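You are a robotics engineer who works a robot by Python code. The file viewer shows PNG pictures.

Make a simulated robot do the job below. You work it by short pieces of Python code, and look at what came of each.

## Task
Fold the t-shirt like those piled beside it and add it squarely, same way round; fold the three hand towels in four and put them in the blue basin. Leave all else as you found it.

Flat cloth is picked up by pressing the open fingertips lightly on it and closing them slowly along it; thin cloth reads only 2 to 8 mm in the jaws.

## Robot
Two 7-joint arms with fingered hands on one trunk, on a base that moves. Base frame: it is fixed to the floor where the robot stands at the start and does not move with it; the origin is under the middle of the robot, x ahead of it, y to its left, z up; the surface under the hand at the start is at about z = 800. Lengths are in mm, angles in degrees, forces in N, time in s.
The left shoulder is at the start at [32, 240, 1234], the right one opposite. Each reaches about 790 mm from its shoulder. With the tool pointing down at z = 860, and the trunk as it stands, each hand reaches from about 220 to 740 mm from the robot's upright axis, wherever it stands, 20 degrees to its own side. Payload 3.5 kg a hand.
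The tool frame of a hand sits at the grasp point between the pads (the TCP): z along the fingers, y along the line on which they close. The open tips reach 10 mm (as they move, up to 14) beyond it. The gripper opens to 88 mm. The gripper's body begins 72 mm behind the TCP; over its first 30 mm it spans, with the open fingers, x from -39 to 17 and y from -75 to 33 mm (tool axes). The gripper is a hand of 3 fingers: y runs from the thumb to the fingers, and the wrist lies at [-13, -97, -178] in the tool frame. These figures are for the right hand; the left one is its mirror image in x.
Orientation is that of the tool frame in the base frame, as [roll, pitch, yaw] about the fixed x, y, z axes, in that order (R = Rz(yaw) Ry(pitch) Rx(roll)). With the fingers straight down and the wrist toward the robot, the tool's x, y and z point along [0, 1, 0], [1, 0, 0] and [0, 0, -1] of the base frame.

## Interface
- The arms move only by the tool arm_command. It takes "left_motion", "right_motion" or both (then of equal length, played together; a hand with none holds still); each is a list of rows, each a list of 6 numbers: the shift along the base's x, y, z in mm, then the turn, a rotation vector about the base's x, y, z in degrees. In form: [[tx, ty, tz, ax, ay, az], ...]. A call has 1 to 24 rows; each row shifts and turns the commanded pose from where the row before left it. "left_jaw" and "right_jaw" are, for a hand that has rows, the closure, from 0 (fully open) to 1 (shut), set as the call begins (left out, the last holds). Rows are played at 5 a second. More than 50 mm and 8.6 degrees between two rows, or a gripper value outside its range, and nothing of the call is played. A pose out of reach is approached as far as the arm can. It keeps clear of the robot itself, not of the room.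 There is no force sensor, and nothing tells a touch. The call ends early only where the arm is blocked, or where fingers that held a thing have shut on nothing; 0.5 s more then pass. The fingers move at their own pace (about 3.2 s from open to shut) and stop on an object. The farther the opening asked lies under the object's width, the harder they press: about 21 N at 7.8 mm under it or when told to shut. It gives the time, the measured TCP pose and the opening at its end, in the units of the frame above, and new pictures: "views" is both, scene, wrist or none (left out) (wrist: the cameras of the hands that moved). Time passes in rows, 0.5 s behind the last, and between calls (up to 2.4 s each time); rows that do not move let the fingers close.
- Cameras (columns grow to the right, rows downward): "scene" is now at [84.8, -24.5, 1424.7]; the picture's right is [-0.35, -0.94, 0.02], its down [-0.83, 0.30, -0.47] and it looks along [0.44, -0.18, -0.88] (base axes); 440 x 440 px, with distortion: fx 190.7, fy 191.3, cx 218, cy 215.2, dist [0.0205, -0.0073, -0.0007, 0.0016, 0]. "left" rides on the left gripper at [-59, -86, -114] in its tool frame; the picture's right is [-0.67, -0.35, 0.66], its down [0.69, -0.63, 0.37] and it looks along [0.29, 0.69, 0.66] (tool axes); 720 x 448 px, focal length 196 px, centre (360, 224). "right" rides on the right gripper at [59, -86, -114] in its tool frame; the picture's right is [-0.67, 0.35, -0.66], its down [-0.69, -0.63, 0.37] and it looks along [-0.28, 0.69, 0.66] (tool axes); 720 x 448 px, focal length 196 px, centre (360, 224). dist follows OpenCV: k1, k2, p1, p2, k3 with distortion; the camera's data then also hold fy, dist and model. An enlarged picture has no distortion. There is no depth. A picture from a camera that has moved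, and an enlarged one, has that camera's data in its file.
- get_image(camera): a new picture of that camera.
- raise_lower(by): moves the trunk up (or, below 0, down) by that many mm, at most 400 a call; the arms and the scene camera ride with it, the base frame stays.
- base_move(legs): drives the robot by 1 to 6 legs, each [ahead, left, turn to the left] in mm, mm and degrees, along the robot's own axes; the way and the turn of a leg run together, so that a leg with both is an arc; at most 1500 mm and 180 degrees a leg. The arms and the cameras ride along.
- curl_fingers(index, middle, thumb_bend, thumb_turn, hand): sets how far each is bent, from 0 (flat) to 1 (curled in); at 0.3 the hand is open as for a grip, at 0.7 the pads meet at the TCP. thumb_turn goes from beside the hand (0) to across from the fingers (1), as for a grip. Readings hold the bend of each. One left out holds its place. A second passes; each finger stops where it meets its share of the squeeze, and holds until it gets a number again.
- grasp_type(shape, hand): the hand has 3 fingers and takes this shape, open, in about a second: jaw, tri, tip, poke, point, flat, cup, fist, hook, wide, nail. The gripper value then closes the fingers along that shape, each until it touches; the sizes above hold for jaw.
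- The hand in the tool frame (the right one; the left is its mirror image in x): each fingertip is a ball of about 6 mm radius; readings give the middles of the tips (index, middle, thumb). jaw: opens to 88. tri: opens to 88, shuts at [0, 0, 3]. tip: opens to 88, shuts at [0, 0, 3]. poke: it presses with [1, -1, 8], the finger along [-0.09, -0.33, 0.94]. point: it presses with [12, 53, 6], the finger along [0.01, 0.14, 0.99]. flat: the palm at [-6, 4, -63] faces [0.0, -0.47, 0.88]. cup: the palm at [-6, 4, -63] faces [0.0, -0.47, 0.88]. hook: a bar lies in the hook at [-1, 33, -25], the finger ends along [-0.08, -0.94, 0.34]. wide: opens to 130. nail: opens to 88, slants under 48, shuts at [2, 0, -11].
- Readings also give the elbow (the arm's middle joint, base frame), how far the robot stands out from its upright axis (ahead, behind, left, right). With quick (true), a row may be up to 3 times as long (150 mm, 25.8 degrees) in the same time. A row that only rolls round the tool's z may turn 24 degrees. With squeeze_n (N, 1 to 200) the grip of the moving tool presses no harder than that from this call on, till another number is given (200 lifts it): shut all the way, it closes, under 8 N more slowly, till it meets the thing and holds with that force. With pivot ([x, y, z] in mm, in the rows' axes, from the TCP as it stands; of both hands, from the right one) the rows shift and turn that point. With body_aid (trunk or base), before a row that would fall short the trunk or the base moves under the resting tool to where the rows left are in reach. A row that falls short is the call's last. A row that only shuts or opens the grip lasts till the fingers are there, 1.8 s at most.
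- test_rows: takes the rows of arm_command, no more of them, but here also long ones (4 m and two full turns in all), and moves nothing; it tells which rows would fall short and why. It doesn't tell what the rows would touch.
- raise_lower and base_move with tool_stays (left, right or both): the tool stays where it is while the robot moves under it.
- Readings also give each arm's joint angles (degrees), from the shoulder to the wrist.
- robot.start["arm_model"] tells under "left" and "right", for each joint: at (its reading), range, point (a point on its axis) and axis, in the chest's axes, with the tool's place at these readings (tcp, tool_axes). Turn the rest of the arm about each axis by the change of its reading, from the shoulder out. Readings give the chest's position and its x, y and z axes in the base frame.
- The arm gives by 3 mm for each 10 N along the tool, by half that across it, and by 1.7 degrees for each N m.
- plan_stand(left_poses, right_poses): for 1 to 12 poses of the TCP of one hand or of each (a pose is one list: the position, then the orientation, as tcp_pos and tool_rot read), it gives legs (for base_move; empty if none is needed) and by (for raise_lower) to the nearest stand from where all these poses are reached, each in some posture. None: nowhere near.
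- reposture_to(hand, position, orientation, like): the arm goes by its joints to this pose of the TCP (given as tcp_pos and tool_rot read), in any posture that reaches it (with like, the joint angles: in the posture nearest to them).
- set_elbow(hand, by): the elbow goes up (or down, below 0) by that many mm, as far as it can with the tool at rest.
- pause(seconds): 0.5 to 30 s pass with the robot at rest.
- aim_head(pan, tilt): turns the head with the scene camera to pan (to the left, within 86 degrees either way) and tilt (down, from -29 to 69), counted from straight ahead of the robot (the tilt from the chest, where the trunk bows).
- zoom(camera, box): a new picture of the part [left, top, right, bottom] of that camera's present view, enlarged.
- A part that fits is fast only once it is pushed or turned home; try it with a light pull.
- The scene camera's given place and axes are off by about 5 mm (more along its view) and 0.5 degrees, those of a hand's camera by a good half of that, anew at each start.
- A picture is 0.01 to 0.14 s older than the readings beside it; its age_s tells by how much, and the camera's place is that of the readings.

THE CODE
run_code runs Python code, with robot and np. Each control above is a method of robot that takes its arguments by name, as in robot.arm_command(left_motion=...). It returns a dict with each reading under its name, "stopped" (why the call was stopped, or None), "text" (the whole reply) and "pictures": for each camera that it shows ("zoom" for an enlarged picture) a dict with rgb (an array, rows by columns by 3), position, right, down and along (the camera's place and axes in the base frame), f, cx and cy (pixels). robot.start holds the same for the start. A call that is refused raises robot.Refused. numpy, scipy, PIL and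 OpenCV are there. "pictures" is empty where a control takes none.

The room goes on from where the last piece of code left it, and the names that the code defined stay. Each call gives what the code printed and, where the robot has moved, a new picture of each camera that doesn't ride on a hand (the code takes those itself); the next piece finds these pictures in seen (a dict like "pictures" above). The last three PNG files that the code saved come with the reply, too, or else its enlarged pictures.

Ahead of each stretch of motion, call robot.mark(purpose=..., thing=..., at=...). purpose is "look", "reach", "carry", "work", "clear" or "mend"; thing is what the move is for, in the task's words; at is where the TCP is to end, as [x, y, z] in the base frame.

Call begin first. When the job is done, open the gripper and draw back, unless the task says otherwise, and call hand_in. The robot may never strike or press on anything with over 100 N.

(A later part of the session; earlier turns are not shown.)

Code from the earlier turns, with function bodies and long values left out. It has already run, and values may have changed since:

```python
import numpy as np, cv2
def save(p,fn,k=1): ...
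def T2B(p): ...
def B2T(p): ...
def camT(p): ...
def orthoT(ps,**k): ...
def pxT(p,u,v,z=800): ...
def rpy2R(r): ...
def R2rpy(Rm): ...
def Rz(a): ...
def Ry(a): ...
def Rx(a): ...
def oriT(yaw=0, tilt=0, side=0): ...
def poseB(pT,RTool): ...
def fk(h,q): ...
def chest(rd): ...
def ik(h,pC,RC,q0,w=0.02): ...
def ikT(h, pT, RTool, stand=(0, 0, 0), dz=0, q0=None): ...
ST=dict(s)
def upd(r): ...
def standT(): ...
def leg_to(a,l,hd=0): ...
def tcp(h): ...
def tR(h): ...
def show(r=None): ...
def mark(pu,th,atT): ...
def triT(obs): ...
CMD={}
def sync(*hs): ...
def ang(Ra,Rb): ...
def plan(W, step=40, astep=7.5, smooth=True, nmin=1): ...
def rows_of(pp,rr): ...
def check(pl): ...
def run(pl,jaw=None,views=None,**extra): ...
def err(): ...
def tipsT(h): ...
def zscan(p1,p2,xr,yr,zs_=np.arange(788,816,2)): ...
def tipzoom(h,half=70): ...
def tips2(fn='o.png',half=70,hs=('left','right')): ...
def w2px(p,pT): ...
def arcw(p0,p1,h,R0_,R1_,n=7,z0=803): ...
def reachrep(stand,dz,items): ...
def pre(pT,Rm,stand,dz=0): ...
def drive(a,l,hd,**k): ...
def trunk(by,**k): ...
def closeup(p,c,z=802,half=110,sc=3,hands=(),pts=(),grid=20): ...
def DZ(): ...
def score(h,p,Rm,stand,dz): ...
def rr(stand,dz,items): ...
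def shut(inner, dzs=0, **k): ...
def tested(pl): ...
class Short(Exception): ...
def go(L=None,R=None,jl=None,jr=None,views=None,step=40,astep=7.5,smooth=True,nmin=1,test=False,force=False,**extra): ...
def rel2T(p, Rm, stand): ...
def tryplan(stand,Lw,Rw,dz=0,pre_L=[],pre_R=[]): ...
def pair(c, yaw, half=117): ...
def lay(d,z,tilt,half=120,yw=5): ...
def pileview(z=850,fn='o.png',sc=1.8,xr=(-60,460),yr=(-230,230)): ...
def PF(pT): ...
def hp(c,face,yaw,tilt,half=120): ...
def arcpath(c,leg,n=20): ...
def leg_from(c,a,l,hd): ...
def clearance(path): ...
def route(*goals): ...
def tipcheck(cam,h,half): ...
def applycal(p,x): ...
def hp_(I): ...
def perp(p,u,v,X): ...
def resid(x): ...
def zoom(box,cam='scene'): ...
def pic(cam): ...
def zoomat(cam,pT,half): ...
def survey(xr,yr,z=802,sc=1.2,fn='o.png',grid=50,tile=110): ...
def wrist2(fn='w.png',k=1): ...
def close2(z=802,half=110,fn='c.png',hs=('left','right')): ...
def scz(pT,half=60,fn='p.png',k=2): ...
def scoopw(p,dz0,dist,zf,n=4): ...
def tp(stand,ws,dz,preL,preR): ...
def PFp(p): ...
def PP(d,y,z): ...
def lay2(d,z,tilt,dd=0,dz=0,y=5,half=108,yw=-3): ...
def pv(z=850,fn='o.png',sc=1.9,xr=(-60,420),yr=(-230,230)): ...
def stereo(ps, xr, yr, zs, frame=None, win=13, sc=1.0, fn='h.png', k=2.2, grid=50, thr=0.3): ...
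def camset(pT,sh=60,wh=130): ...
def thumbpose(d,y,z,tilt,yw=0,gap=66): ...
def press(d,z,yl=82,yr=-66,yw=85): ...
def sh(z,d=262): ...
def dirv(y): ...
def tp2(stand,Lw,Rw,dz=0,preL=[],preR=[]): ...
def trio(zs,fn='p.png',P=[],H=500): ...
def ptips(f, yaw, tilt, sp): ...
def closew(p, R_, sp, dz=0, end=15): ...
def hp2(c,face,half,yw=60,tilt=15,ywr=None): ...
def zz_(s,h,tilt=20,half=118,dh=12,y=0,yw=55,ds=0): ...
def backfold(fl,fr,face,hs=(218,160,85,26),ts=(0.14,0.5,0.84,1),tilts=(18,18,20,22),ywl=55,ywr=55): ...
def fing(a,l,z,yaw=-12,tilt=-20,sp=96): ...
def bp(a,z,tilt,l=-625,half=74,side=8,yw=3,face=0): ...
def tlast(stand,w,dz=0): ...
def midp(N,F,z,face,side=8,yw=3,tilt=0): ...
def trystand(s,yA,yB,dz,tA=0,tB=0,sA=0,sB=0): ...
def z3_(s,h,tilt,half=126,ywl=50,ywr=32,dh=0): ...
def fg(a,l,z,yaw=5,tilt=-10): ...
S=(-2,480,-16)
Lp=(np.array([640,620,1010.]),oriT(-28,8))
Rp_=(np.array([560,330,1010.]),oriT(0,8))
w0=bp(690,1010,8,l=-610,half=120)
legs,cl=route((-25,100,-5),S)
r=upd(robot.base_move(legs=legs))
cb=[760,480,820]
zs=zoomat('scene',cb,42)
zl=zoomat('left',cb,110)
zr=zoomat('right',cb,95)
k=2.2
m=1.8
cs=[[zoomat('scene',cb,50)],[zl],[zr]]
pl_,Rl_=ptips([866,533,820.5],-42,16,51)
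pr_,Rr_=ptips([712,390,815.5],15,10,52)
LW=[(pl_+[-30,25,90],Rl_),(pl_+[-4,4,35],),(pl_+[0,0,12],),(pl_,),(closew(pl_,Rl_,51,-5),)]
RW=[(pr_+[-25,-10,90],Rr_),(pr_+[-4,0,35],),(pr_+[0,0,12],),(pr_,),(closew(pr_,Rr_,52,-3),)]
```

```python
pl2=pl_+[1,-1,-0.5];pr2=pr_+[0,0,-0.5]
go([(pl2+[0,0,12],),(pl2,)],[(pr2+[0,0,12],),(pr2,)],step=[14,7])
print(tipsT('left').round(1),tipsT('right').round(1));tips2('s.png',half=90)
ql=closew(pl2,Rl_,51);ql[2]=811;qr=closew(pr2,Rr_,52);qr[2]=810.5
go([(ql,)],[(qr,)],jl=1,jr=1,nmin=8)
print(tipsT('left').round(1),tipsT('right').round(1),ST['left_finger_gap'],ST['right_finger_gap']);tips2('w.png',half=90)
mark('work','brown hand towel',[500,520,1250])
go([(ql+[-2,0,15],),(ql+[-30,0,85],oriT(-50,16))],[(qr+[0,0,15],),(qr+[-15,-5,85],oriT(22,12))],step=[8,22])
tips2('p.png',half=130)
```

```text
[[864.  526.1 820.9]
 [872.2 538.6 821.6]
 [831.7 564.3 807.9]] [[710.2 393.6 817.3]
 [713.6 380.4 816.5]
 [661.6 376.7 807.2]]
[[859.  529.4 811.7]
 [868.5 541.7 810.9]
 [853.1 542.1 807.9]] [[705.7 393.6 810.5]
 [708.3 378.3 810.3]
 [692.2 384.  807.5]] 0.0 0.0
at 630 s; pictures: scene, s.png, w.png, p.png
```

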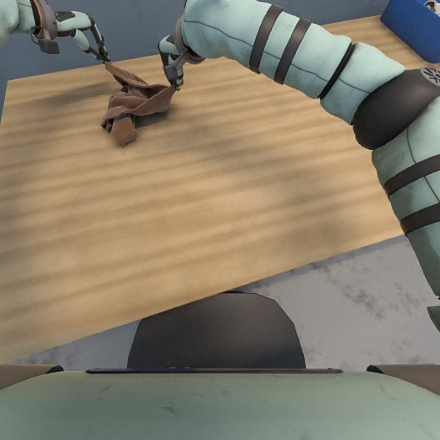

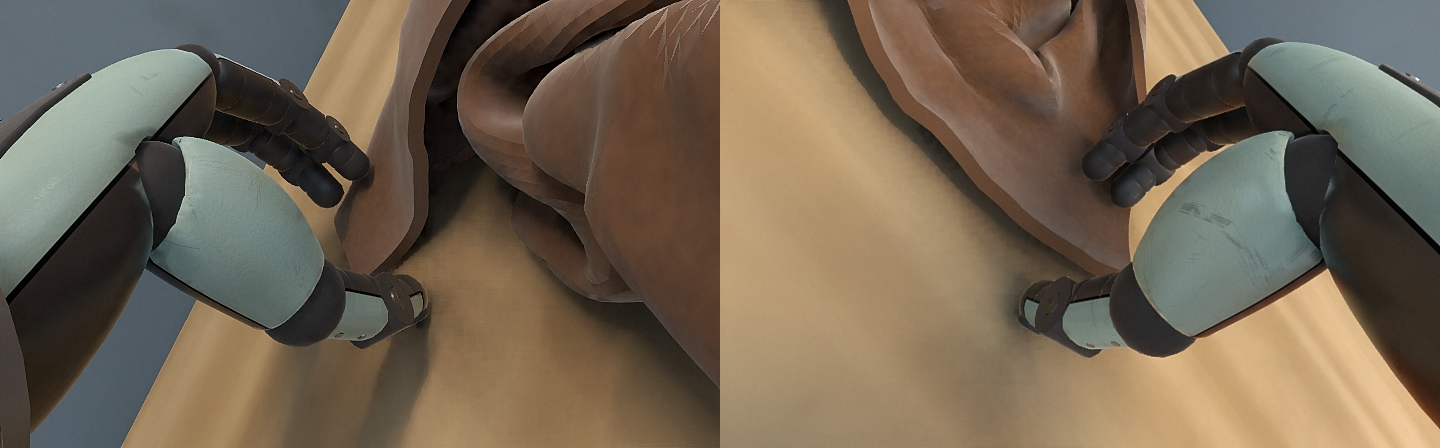

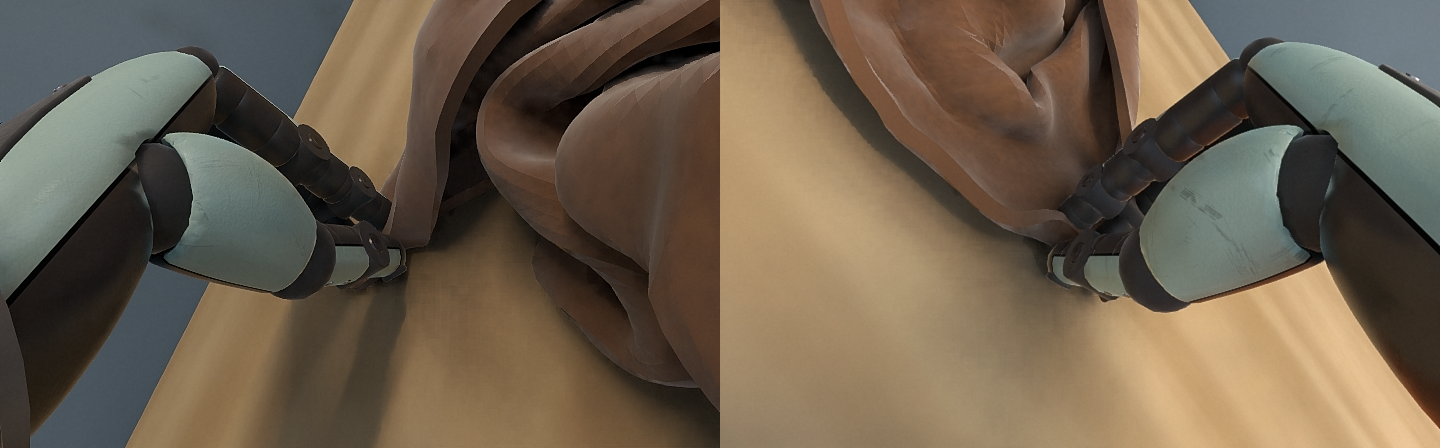

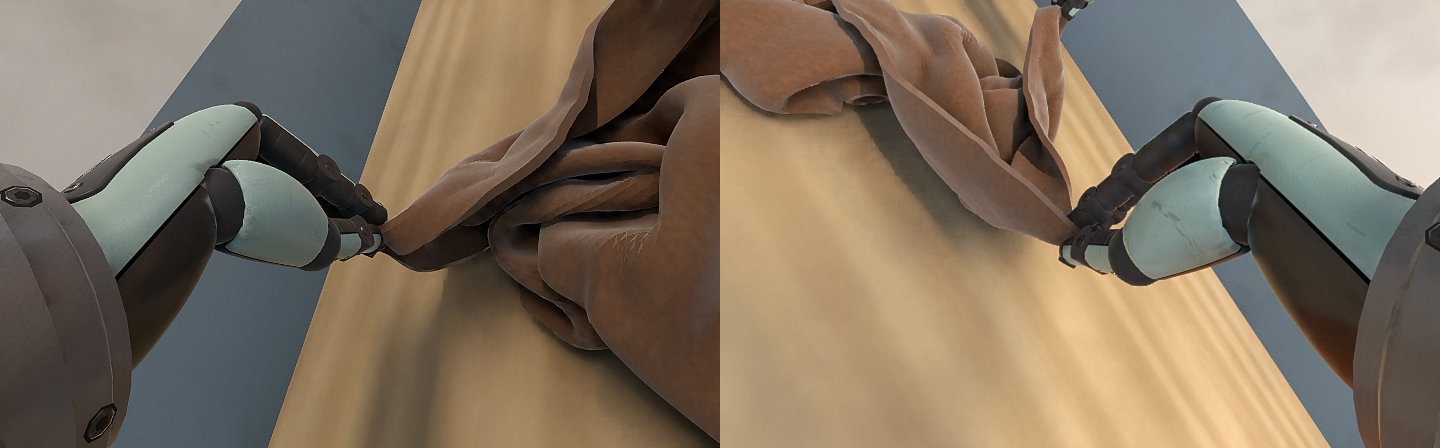

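```python
ws=[hp2([690,450,1000],-33,110,yw=22,tilt=18,ywr=62),hp2([540,400,1110],-18,118,yw=28,tilt=26,ywr=66)]
go([w[0] for w in ws],[w[1] for w in ws],step=30)
trunk(200)
print(tcp('left'),tcp('right'),DZ())
G=wrist2();z=zoomat('scene',[540,400,1070],110);save(z,'s.png',2)
```

```text
[ 578.06048736  510.91785343 1307.9       ] [ 505.17688747  286.79346639 1308.6       ] 3.900000000000091
at 636 s; pictures: scene, w.png, s.png
```

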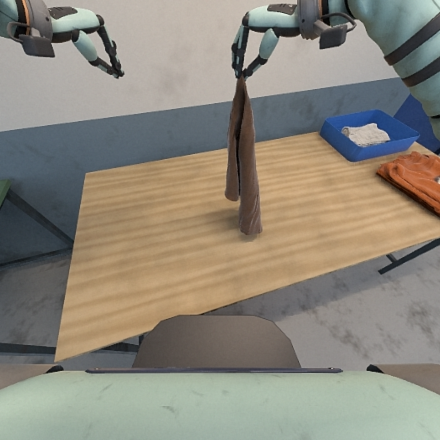

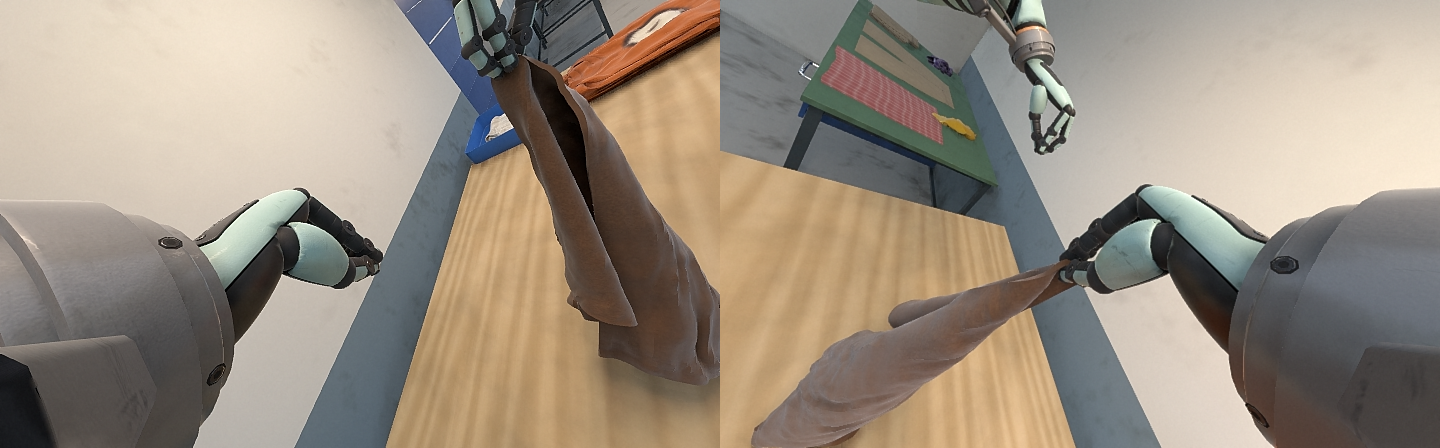

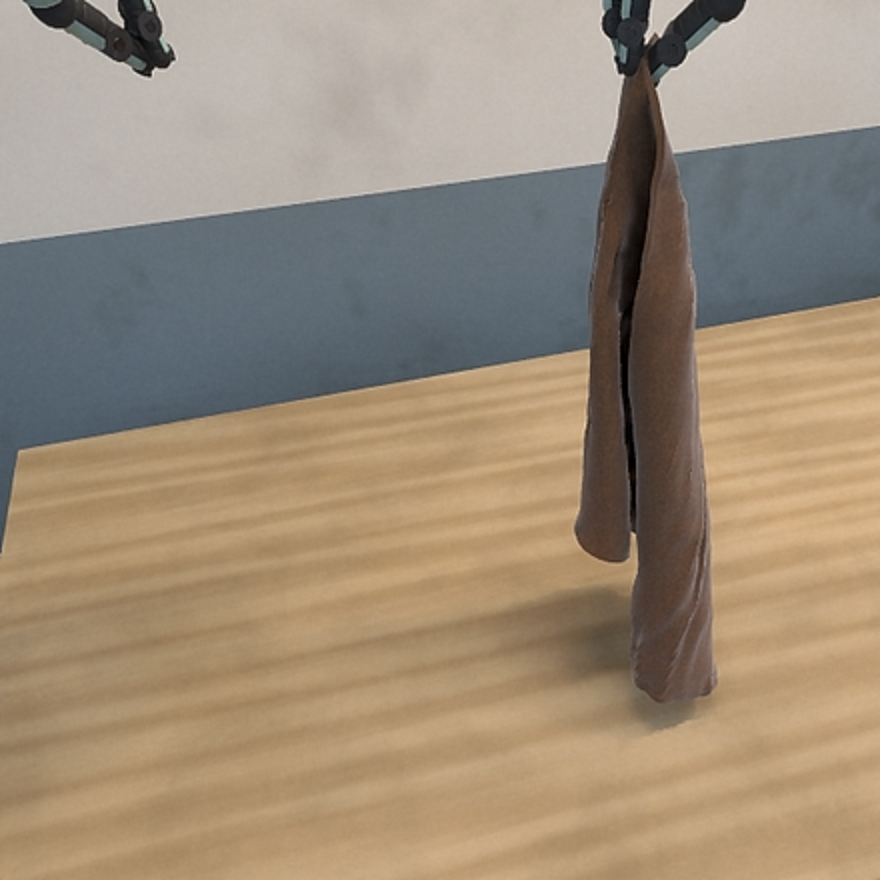

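```python
c=[520,300,1030]
z1=zoomat('left',c,90);z2=zoomat('scene',c,40);z3=zoomat('right',c,80)
trio([z1,z2,z3],P=[c])
```

```text
at 639 s; pictures: p.png
```

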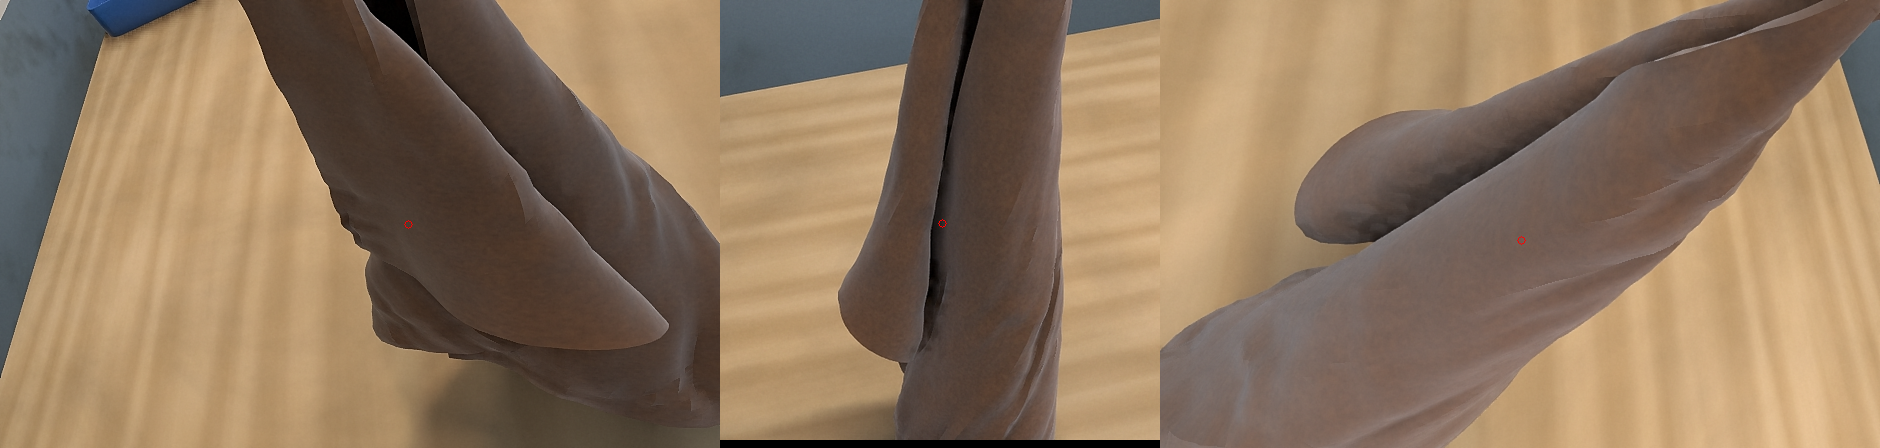

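```python
print([B2T(q['position']).round() for q in (z1,z2,z3)])
def epi(pa,ua,va,pb,zs_):
    return [(zz,pxT(pa,ua,va,zz).round(),w2px(pb,pxT(pa,ua,va,zz)).round()) for zz in zs_]
for e in epi(z1,668,325,z2,(960,980,1000,1020,1040,1060)): print(e,w2px(z3,e[1]).round())
print()
for e in epi(z1,590,349,z2,(960,980,1000,1020,1040)): print(e,w2px(z3,e[1]).round())
print()
for e in epi(z1,470,328,z2,(940,960,980,1000,1020)): print(e,w2px(z3,e[1]).round())
save(zoomat('scene',[515,305,1020],20),'s.png',2);save(zoomat('left',[505,300,1150],130),'p.png',1.6)
```

```text
[array([ 446.,  563., 1375.]), array([  98.,  451., 1445.]), array([ 376.,  233., 1373.])]
(960, array([456., 322., 960.]), array([217., 393.])) [ 92. 306.]
(980, array([455., 333., 980.]), array([199., 376.])) [111. 259.]
(1000, array([ 455.,  345., 1000.]), array([179., 359.])) [134. 208.]
(1020, array([ 454.,  357., 1020.]), array([159., 340.])) [153. 157.]
(1040, array([ 454.,  368., 1040.]), array([137., 320.])) [176. 108.]
(1060, array([ 453.,  380., 1060.]), array([113., 299.])) [195.  57.]

(960, array([479., 336., 960.]), array([182., 369.])) [178. 246.]
(980, array([477., 347., 980.]), array([165., 353.])) [192. 204.]
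(1000, array([ 476.,  358., 1000.]), array([146., 336.])) [209. 161.]
(1020, array([ 474.,  369., 1020.]), array([127., 318.])) [224. 117.]
(1040, array([ 473.,  380., 1040.]), array([106., 299.])) [242.  73.]

(940, array([520., 314., 940.]), array([197., 334.])) [274. 277.]
(960, array([516., 326., 960.]), array([181., 320.])) [282. 239.]
(980, array([513., 337., 980.]), array([165., 306.])) [293. 201.]
(1000, array([ 509.,  348., 1000.]), array([147., 291.])) [302. 163.]
(1020, array([ 506.,  360., 1020.]), array([128., 274.])) [313. 122.]
at 642 s; pictures: s.png, p.png
```

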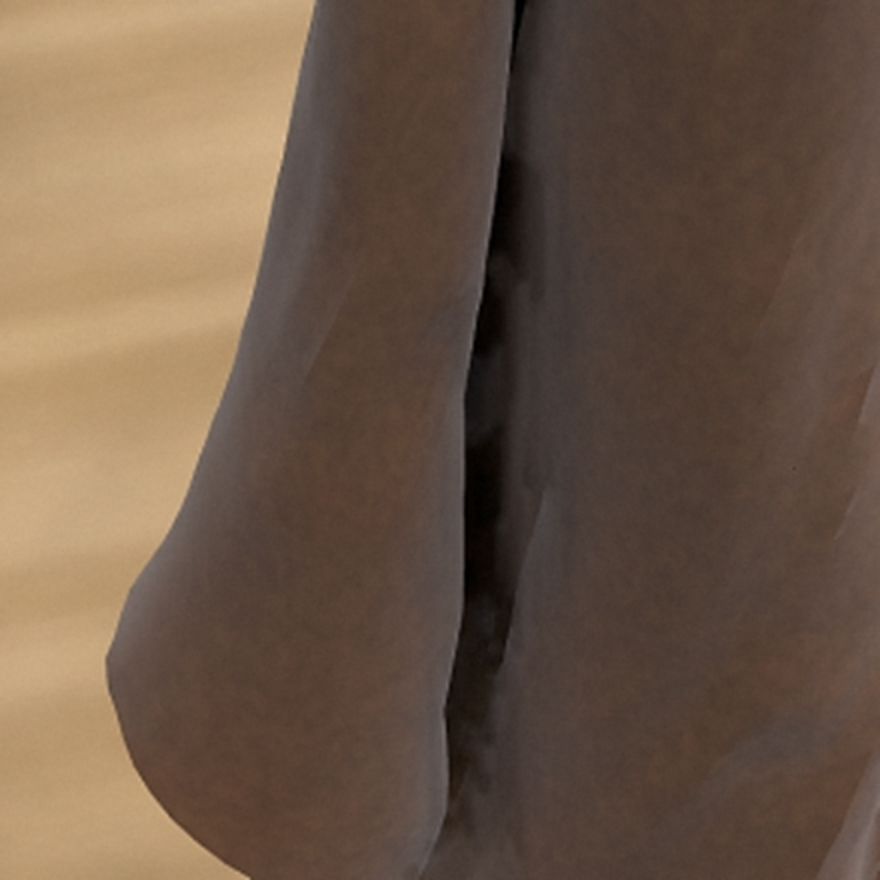

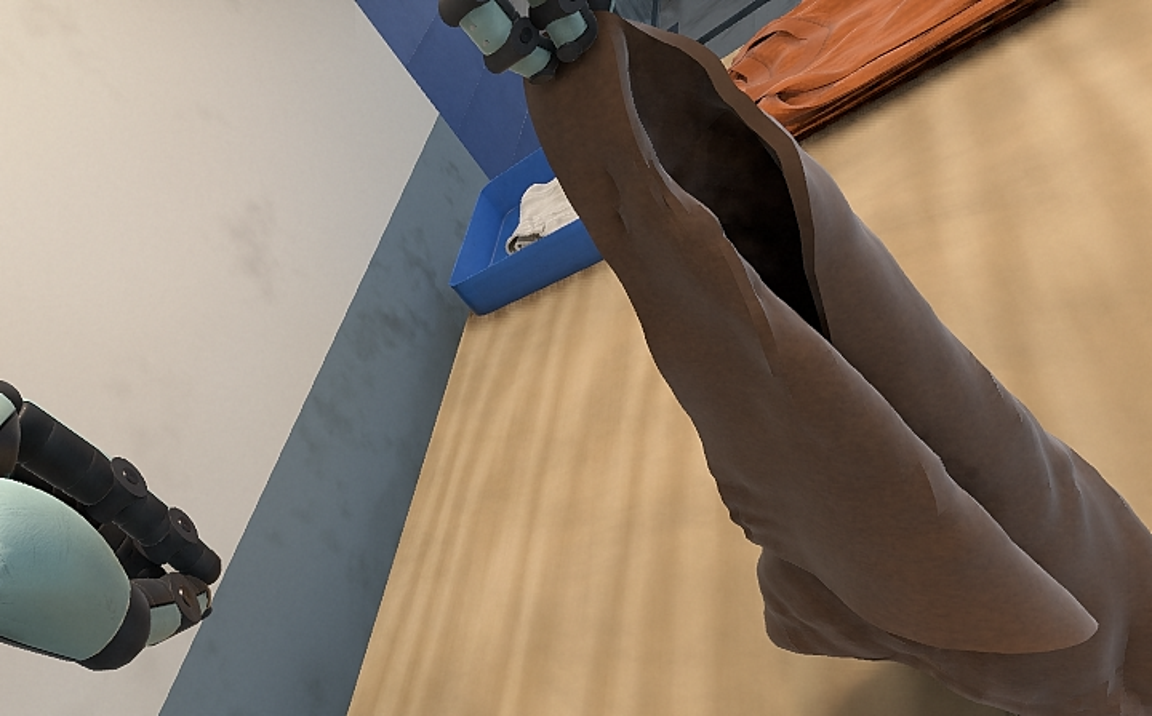

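```python
RP=oriT(-8,0,-60);pP=np.array([483,347,1012.])
print(RP[:,2].round(2),RP[:,1].round(2),(RP@np.array([-59,-86,-114])).round())
mark('mend','brown hand towel',list(pP))
W=[(pP-RP[:,2]*150+[20,0,70],oriT(-20,10,-35)),(pP-RP[:,2]*70,RP),(pP,RP)]
go(W,None,test=True)
go(W[:2],None,jl=0.05,step=[40,25])
z1=zoomat('left',pP,130);z2=zoomat('scene',pP,40);trio([z1,z2],P=[pP,pP+RP[:,1]*48,pP-RP[:,1]*48])
```

```text
[-0.12 -0.86 -0.5 ] [ 0.99 -0.14  0.  ] [-76.  81. 108.]
rows 11 OK
at 645 s; pictures: scene, p.png
```

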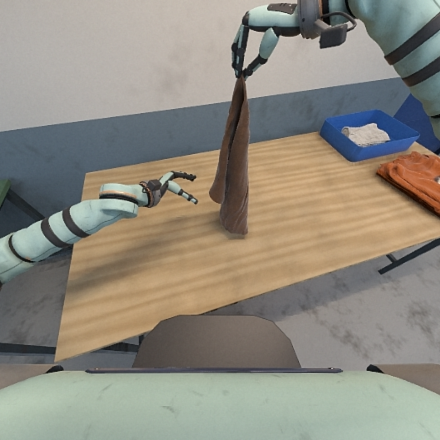

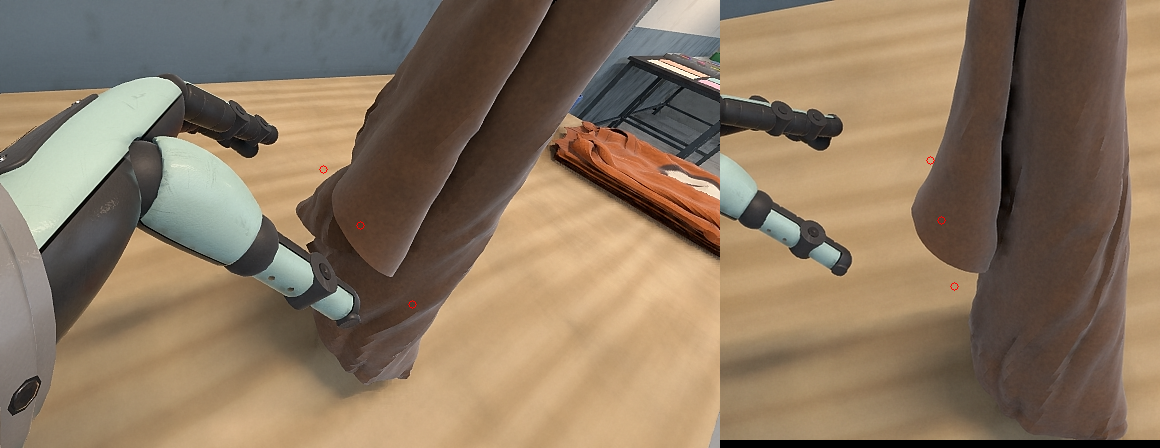

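```python
import inspect
print(tcp('left'),tcp('right'),standT(),DZ)
print(pP,RP)
print(tipsT('left'))
ims=wrist2('w.png',1.2)
save(pic('scene'),'s.png',2)
```

```text
[ 489.5634859   407.51741468 1048.4       ] [ 503.65465941  286.84658627 1310.3       ] [  8.07631632 486.3338186  -16.5       ] <function DZ at 0x7f485371ce00>
[ 483.  347. 1012.] [[ 0.06958655  0.99026807 -0.12052744]
 [ 0.49513403 -0.1391731  -0.8575973 ]
 [-0.8660254   0.         -0.5       ]]
[[ 532.410933    396.30378879 1050.2843757 ]
 [ 537.37645299  403.51438763 1039.58433478]
 [ 442.08245329  412.4333009  1047.55406557]]
at 645 s; pictures: w.png, s.png
```

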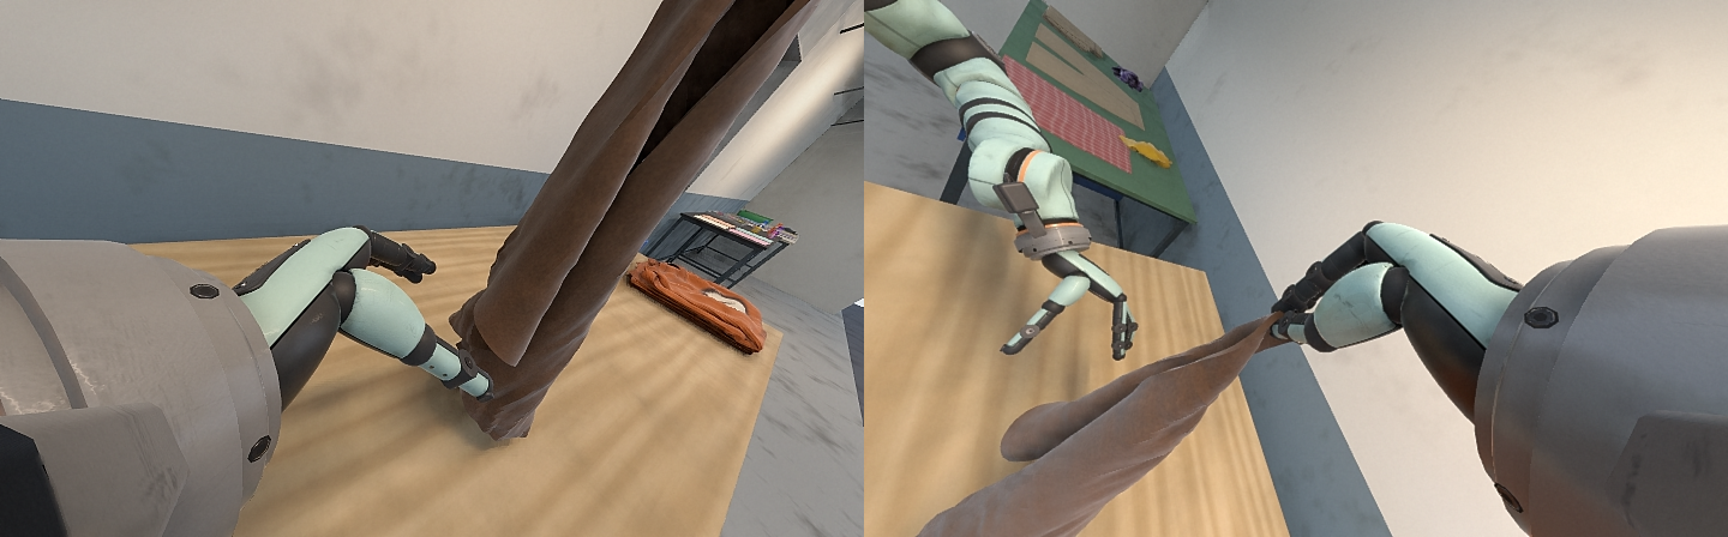

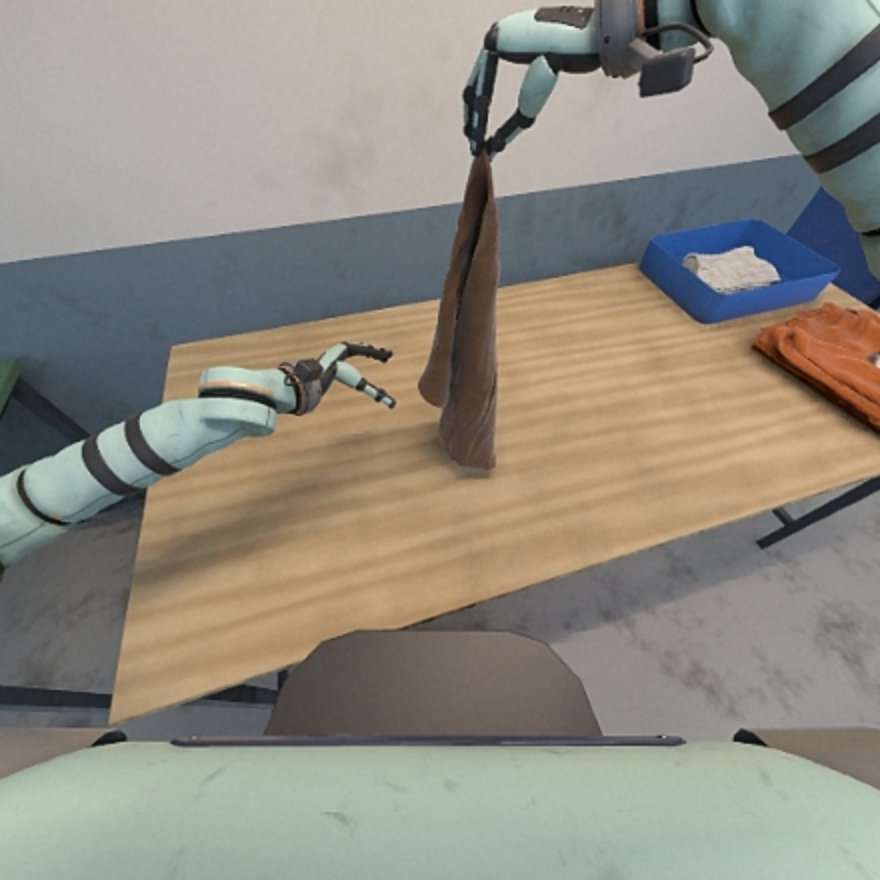

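```python
zs=[zoomat('scene',[480,335,1020],40),zoomat('left',[480,335,1020],70),zoomat('right',[480,335,1020],60)]
trio(zs,'p.png',P=[pP,[455,345,1000]])
```

```text
at 645 s; pictures: p.png
```

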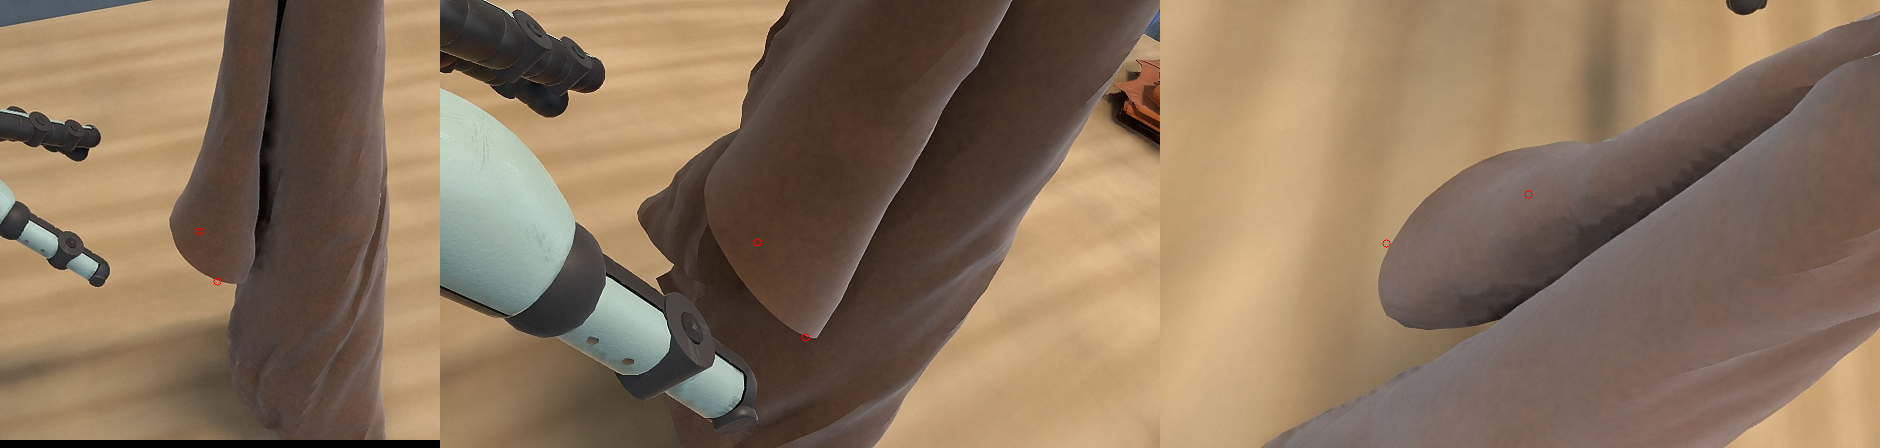

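```python
mark('mend','brown hand towel',pP)
r=go(L=[(pP,RP)],step=25)
zs=[zoomat('scene',[480,335,1020],40),zoomat('left',[480,335,1020],70),zoomat('right',[480,335,1020],60)]
trio(zs,'p.png',P=[pP])
print(tcp('left'),tipsT('left'))
```

```text
[ 481.64078044  348.02623266 1014.3       ] [[ 524.49911409  336.84878906 1016.15148349]
 [ 529.42941084  343.97159991 1005.37661738]
 [ 434.15504567  352.9127201  1013.5535185 ]]
at 647 s; pictures: scene, p.png
```

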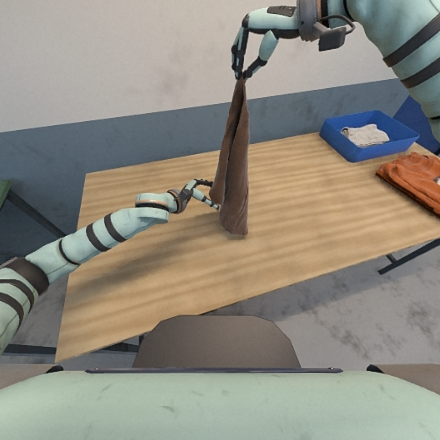

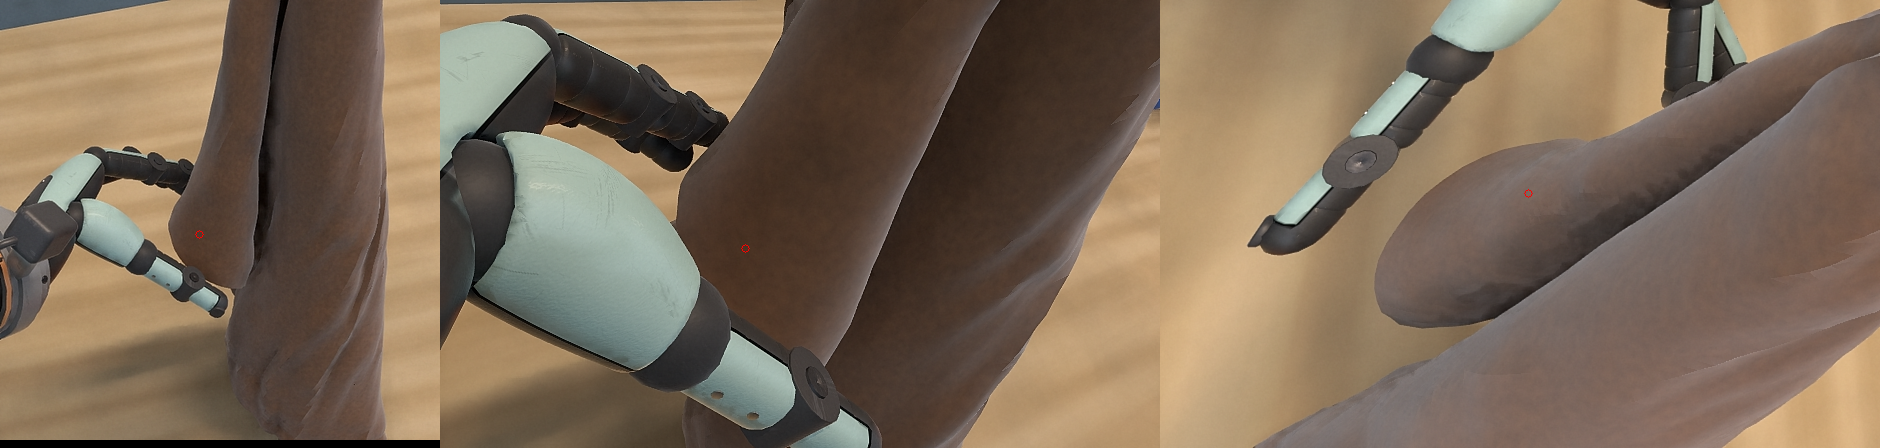

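```python
p2=pP+np.array([0,-9,2])
r=go(L=[(p2,RP)],jl=1,nmin=14)
print(ST['left_finger_gap'],ST['right_finger_gap'],r['stopped'])
zs=[zoomat('scene',[480,335,1020],40),zoomat('left',[480,335,1020],70),zoomat('right',[480,335,1020],60)]
trio(zs,'p.png')
print(tcp('left'),tipsT('left'))
```

```text
8.5 0.0 None
[ 482.84994168  339.37823121 1015.        ] [[ 510.94750165  328.82291196 1015.80147318]
 [ 475.15003606  344.28832329 1007.4965042 ]
 [ 498.99662851  337.76946655 1022.18236594]]
at 655 s; pictures: scene, p.png
```

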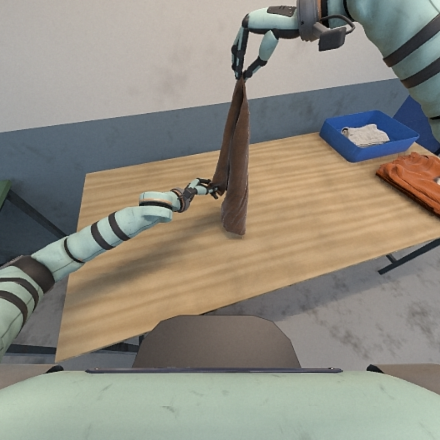

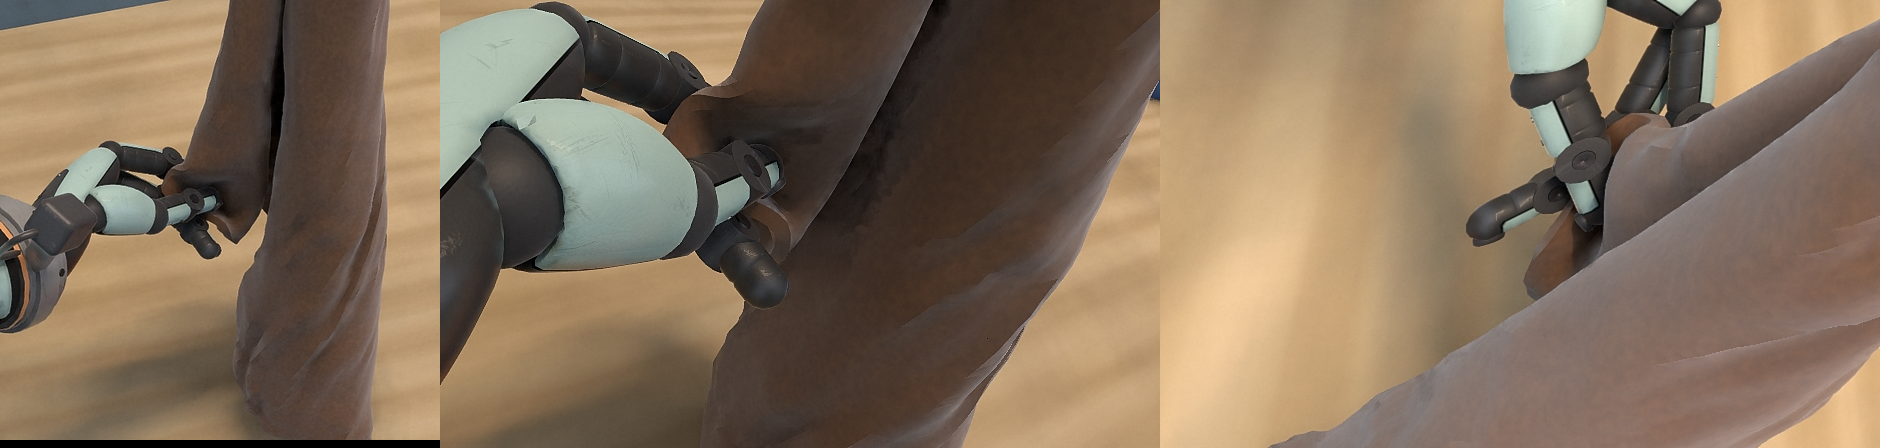

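```python
face=-16.5
c=np.array([490,345,1190.])
a,b=pair(c,face,138)
print(a,b)
# pinch point of left is offset about (22,-6,4) from the TCP in present orientation
RL=oriT(face-5,12,-12)
off=tR('left').T@(tipsT('left')[[0,2]].mean(0)-tcp('left'));print(off)
a2=a-RL@off
L=[((a2+CMD['left'][0])/2+[0,25,-15],oriT(face+2,6,-36)),(a2,RL)]
R=[((b+CMD['right'][0])/2+[0,0,15],oriT(50,23)),(b,oriT(52,20))]
for l_,r_ in zip(L,R): print(np.linalg.norm(l_[0]+l_[1]@off-r_[0]))
mark('mend','brown hand towel',a2)
r=go(L=L,R=R,step=22,astep=5)
print(ST['left_finger_gap'],ST['right_finger_gap'],r['stopped'])
z=zoomat('scene',c-[0,0,150],120);save(z,'s.png',2)
wrist2('w.png',1.2);
```

```text
[ 529.19411757  477.31712341 1190.        ] [ 450.80588243  212.68287659 1190.        ]
[-4.95 22.75  0.5 ]
254.74171602802684
276.0
8.5 0.0 None
at 658 s; pictures: scene, s.png, w.png
```

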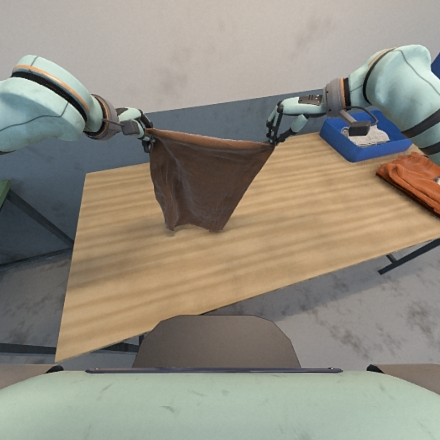

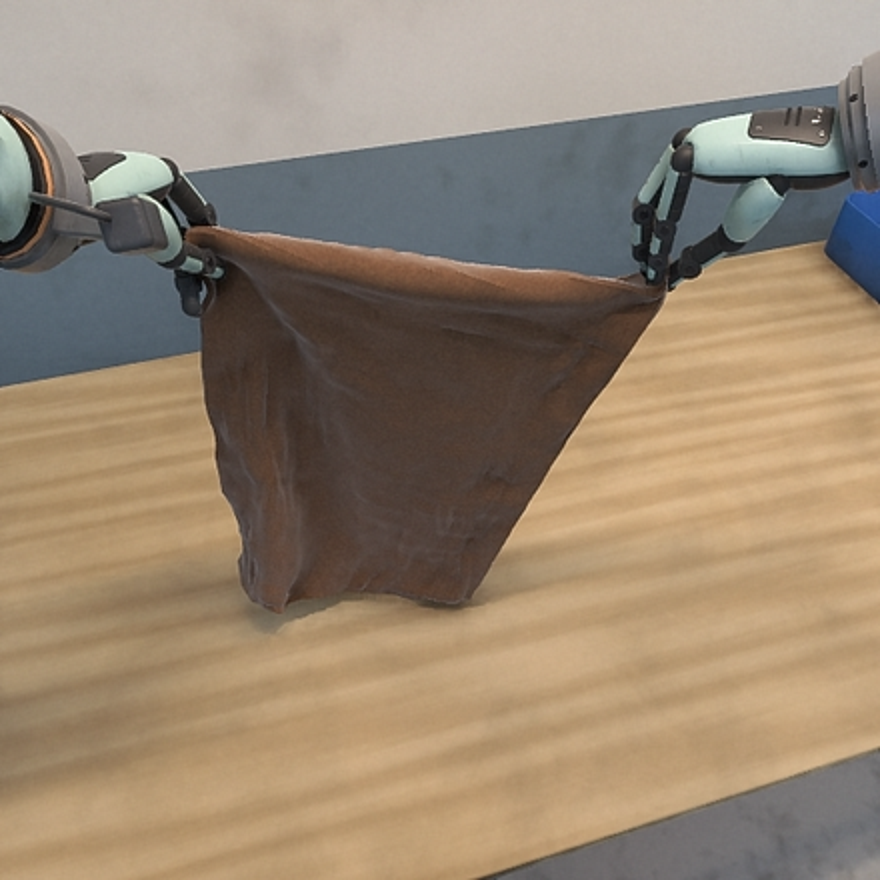

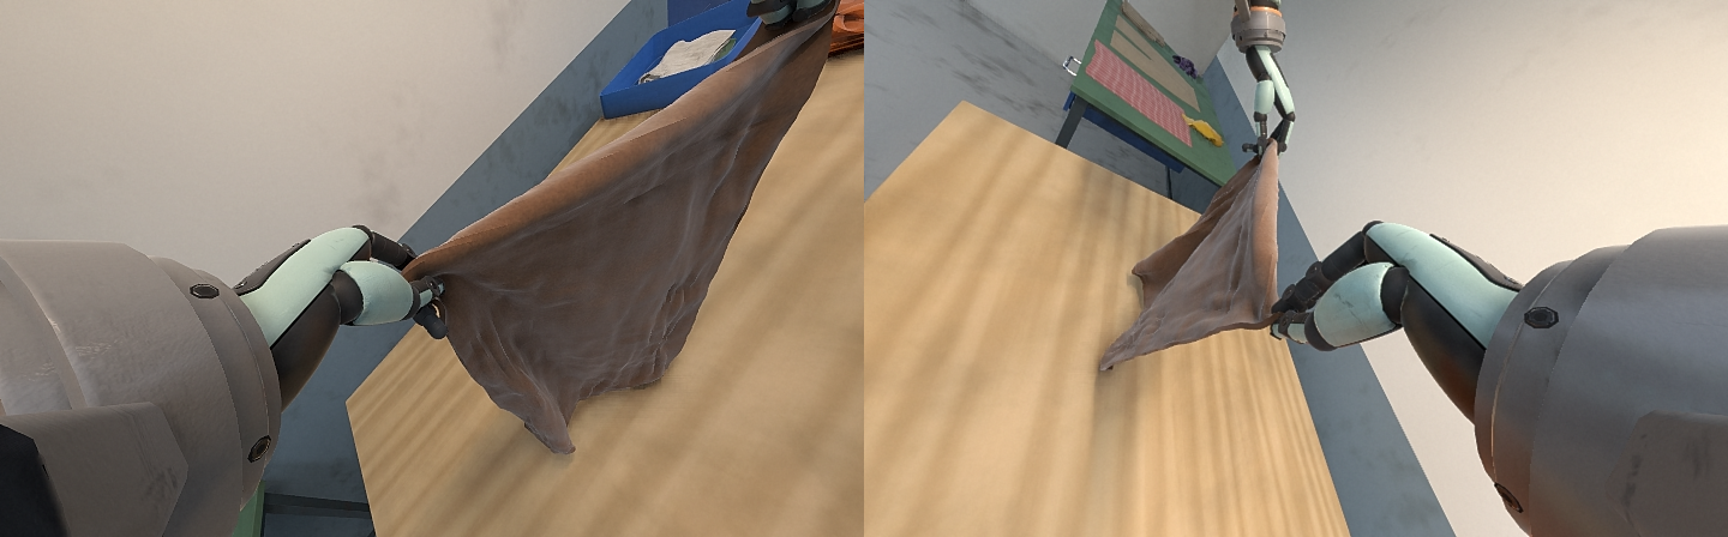

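```python
pl_=tipsT('left')[[0,2]].mean(0);print(pl_,tipsT('left'),tcp('right'))
zs=[zoomat('scene',pl_+[0,-10,-30],30),zoomat('left',pl_+[0,-20,-10],60),zoomat('right',pl_+[0,0,-30],50)]
trio(zs,'p.png')
zs2=[zoomat('scene',tcp('right')+[0,30,-10],30),zoomat('left',tcp('right')+[0,30,-10],60),zoomat('right',tcp('right')+[0,30,-10],90)]
trio(zs2,'q.png')
```

```text
[ 528.64276819  476.6187085  1192.72209463] [[ 535.43099952  473.68994548 1189.47597963]
 [ 504.56973136  500.2246753  1182.32054528]
 [ 521.85453686  479.54747152 1195.96820963]] [ 449.18584119  212.41186426 1191.8       ]
at 662 s; pictures: p.png, q.png
```

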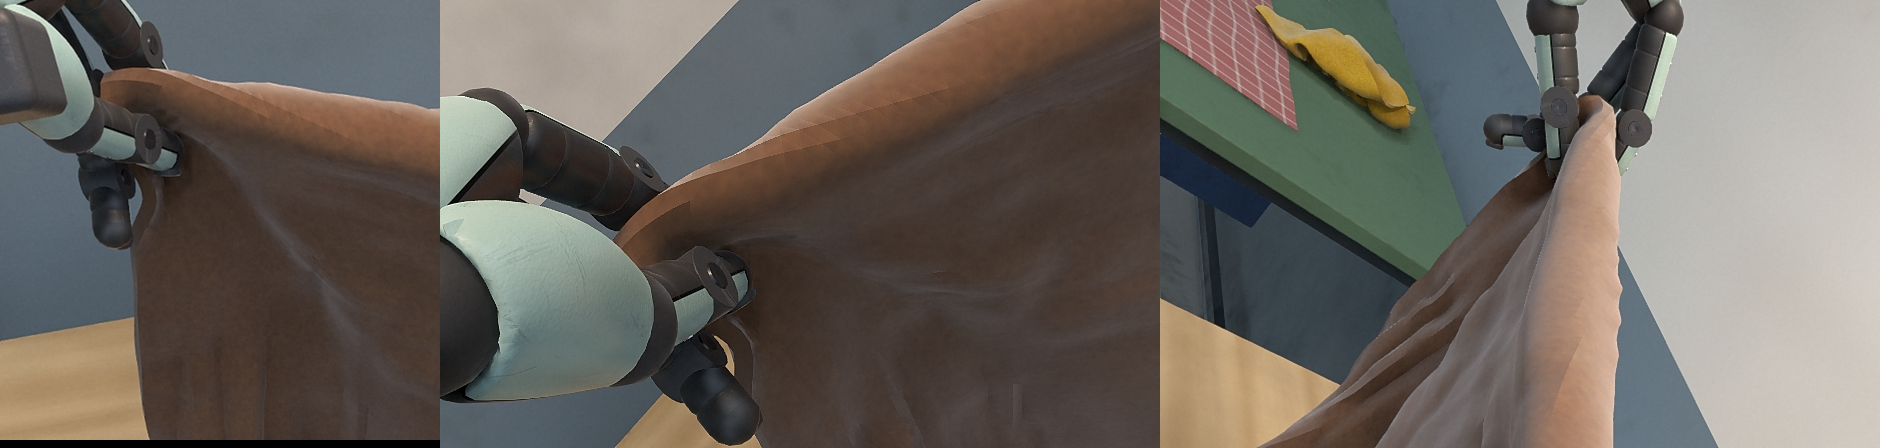

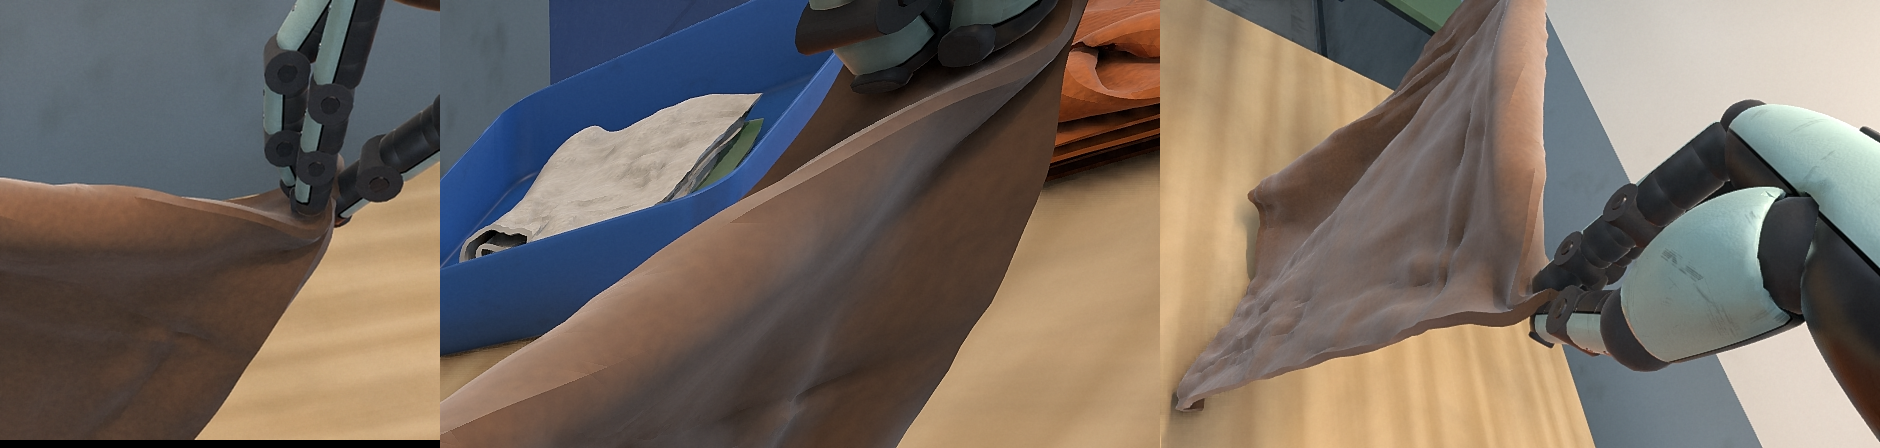

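```python
ps=pic('scene');pl=pic('left');pr=pic('right')
C0=triT([(pl,570/1.2,453/1.2),(pr,(1138-864)/1.2,272/1.2)]) if False else None
```

```text
at 662 s; pictures: none, as the robot has not moved
```

```python
print(triT([(pl,570/1.2,453/1.2),(pr,(1138-864)/1.2,272/1.2)]))
print(triT([(pl,660/1.2,382/1.2),(pr,(1102-864)/1.2,370/1.2)]))
zA=[zoomat('scene',[490,430,830],45),zoomat('left',[490,430,830],70),zoomat('right',[490,430,830],70)]
trio(zA,'p.png')
```

```text
(array([505.2, 505.9, 841.6]), [array([-3.2, -4.3]), array([-3.1, -0.8])])
(array([479.3, 333.3, 782.8]), [array([-3.3, -2.7]), array([-3.5, -0.2])])
at 662 s; pictures: p.png
```

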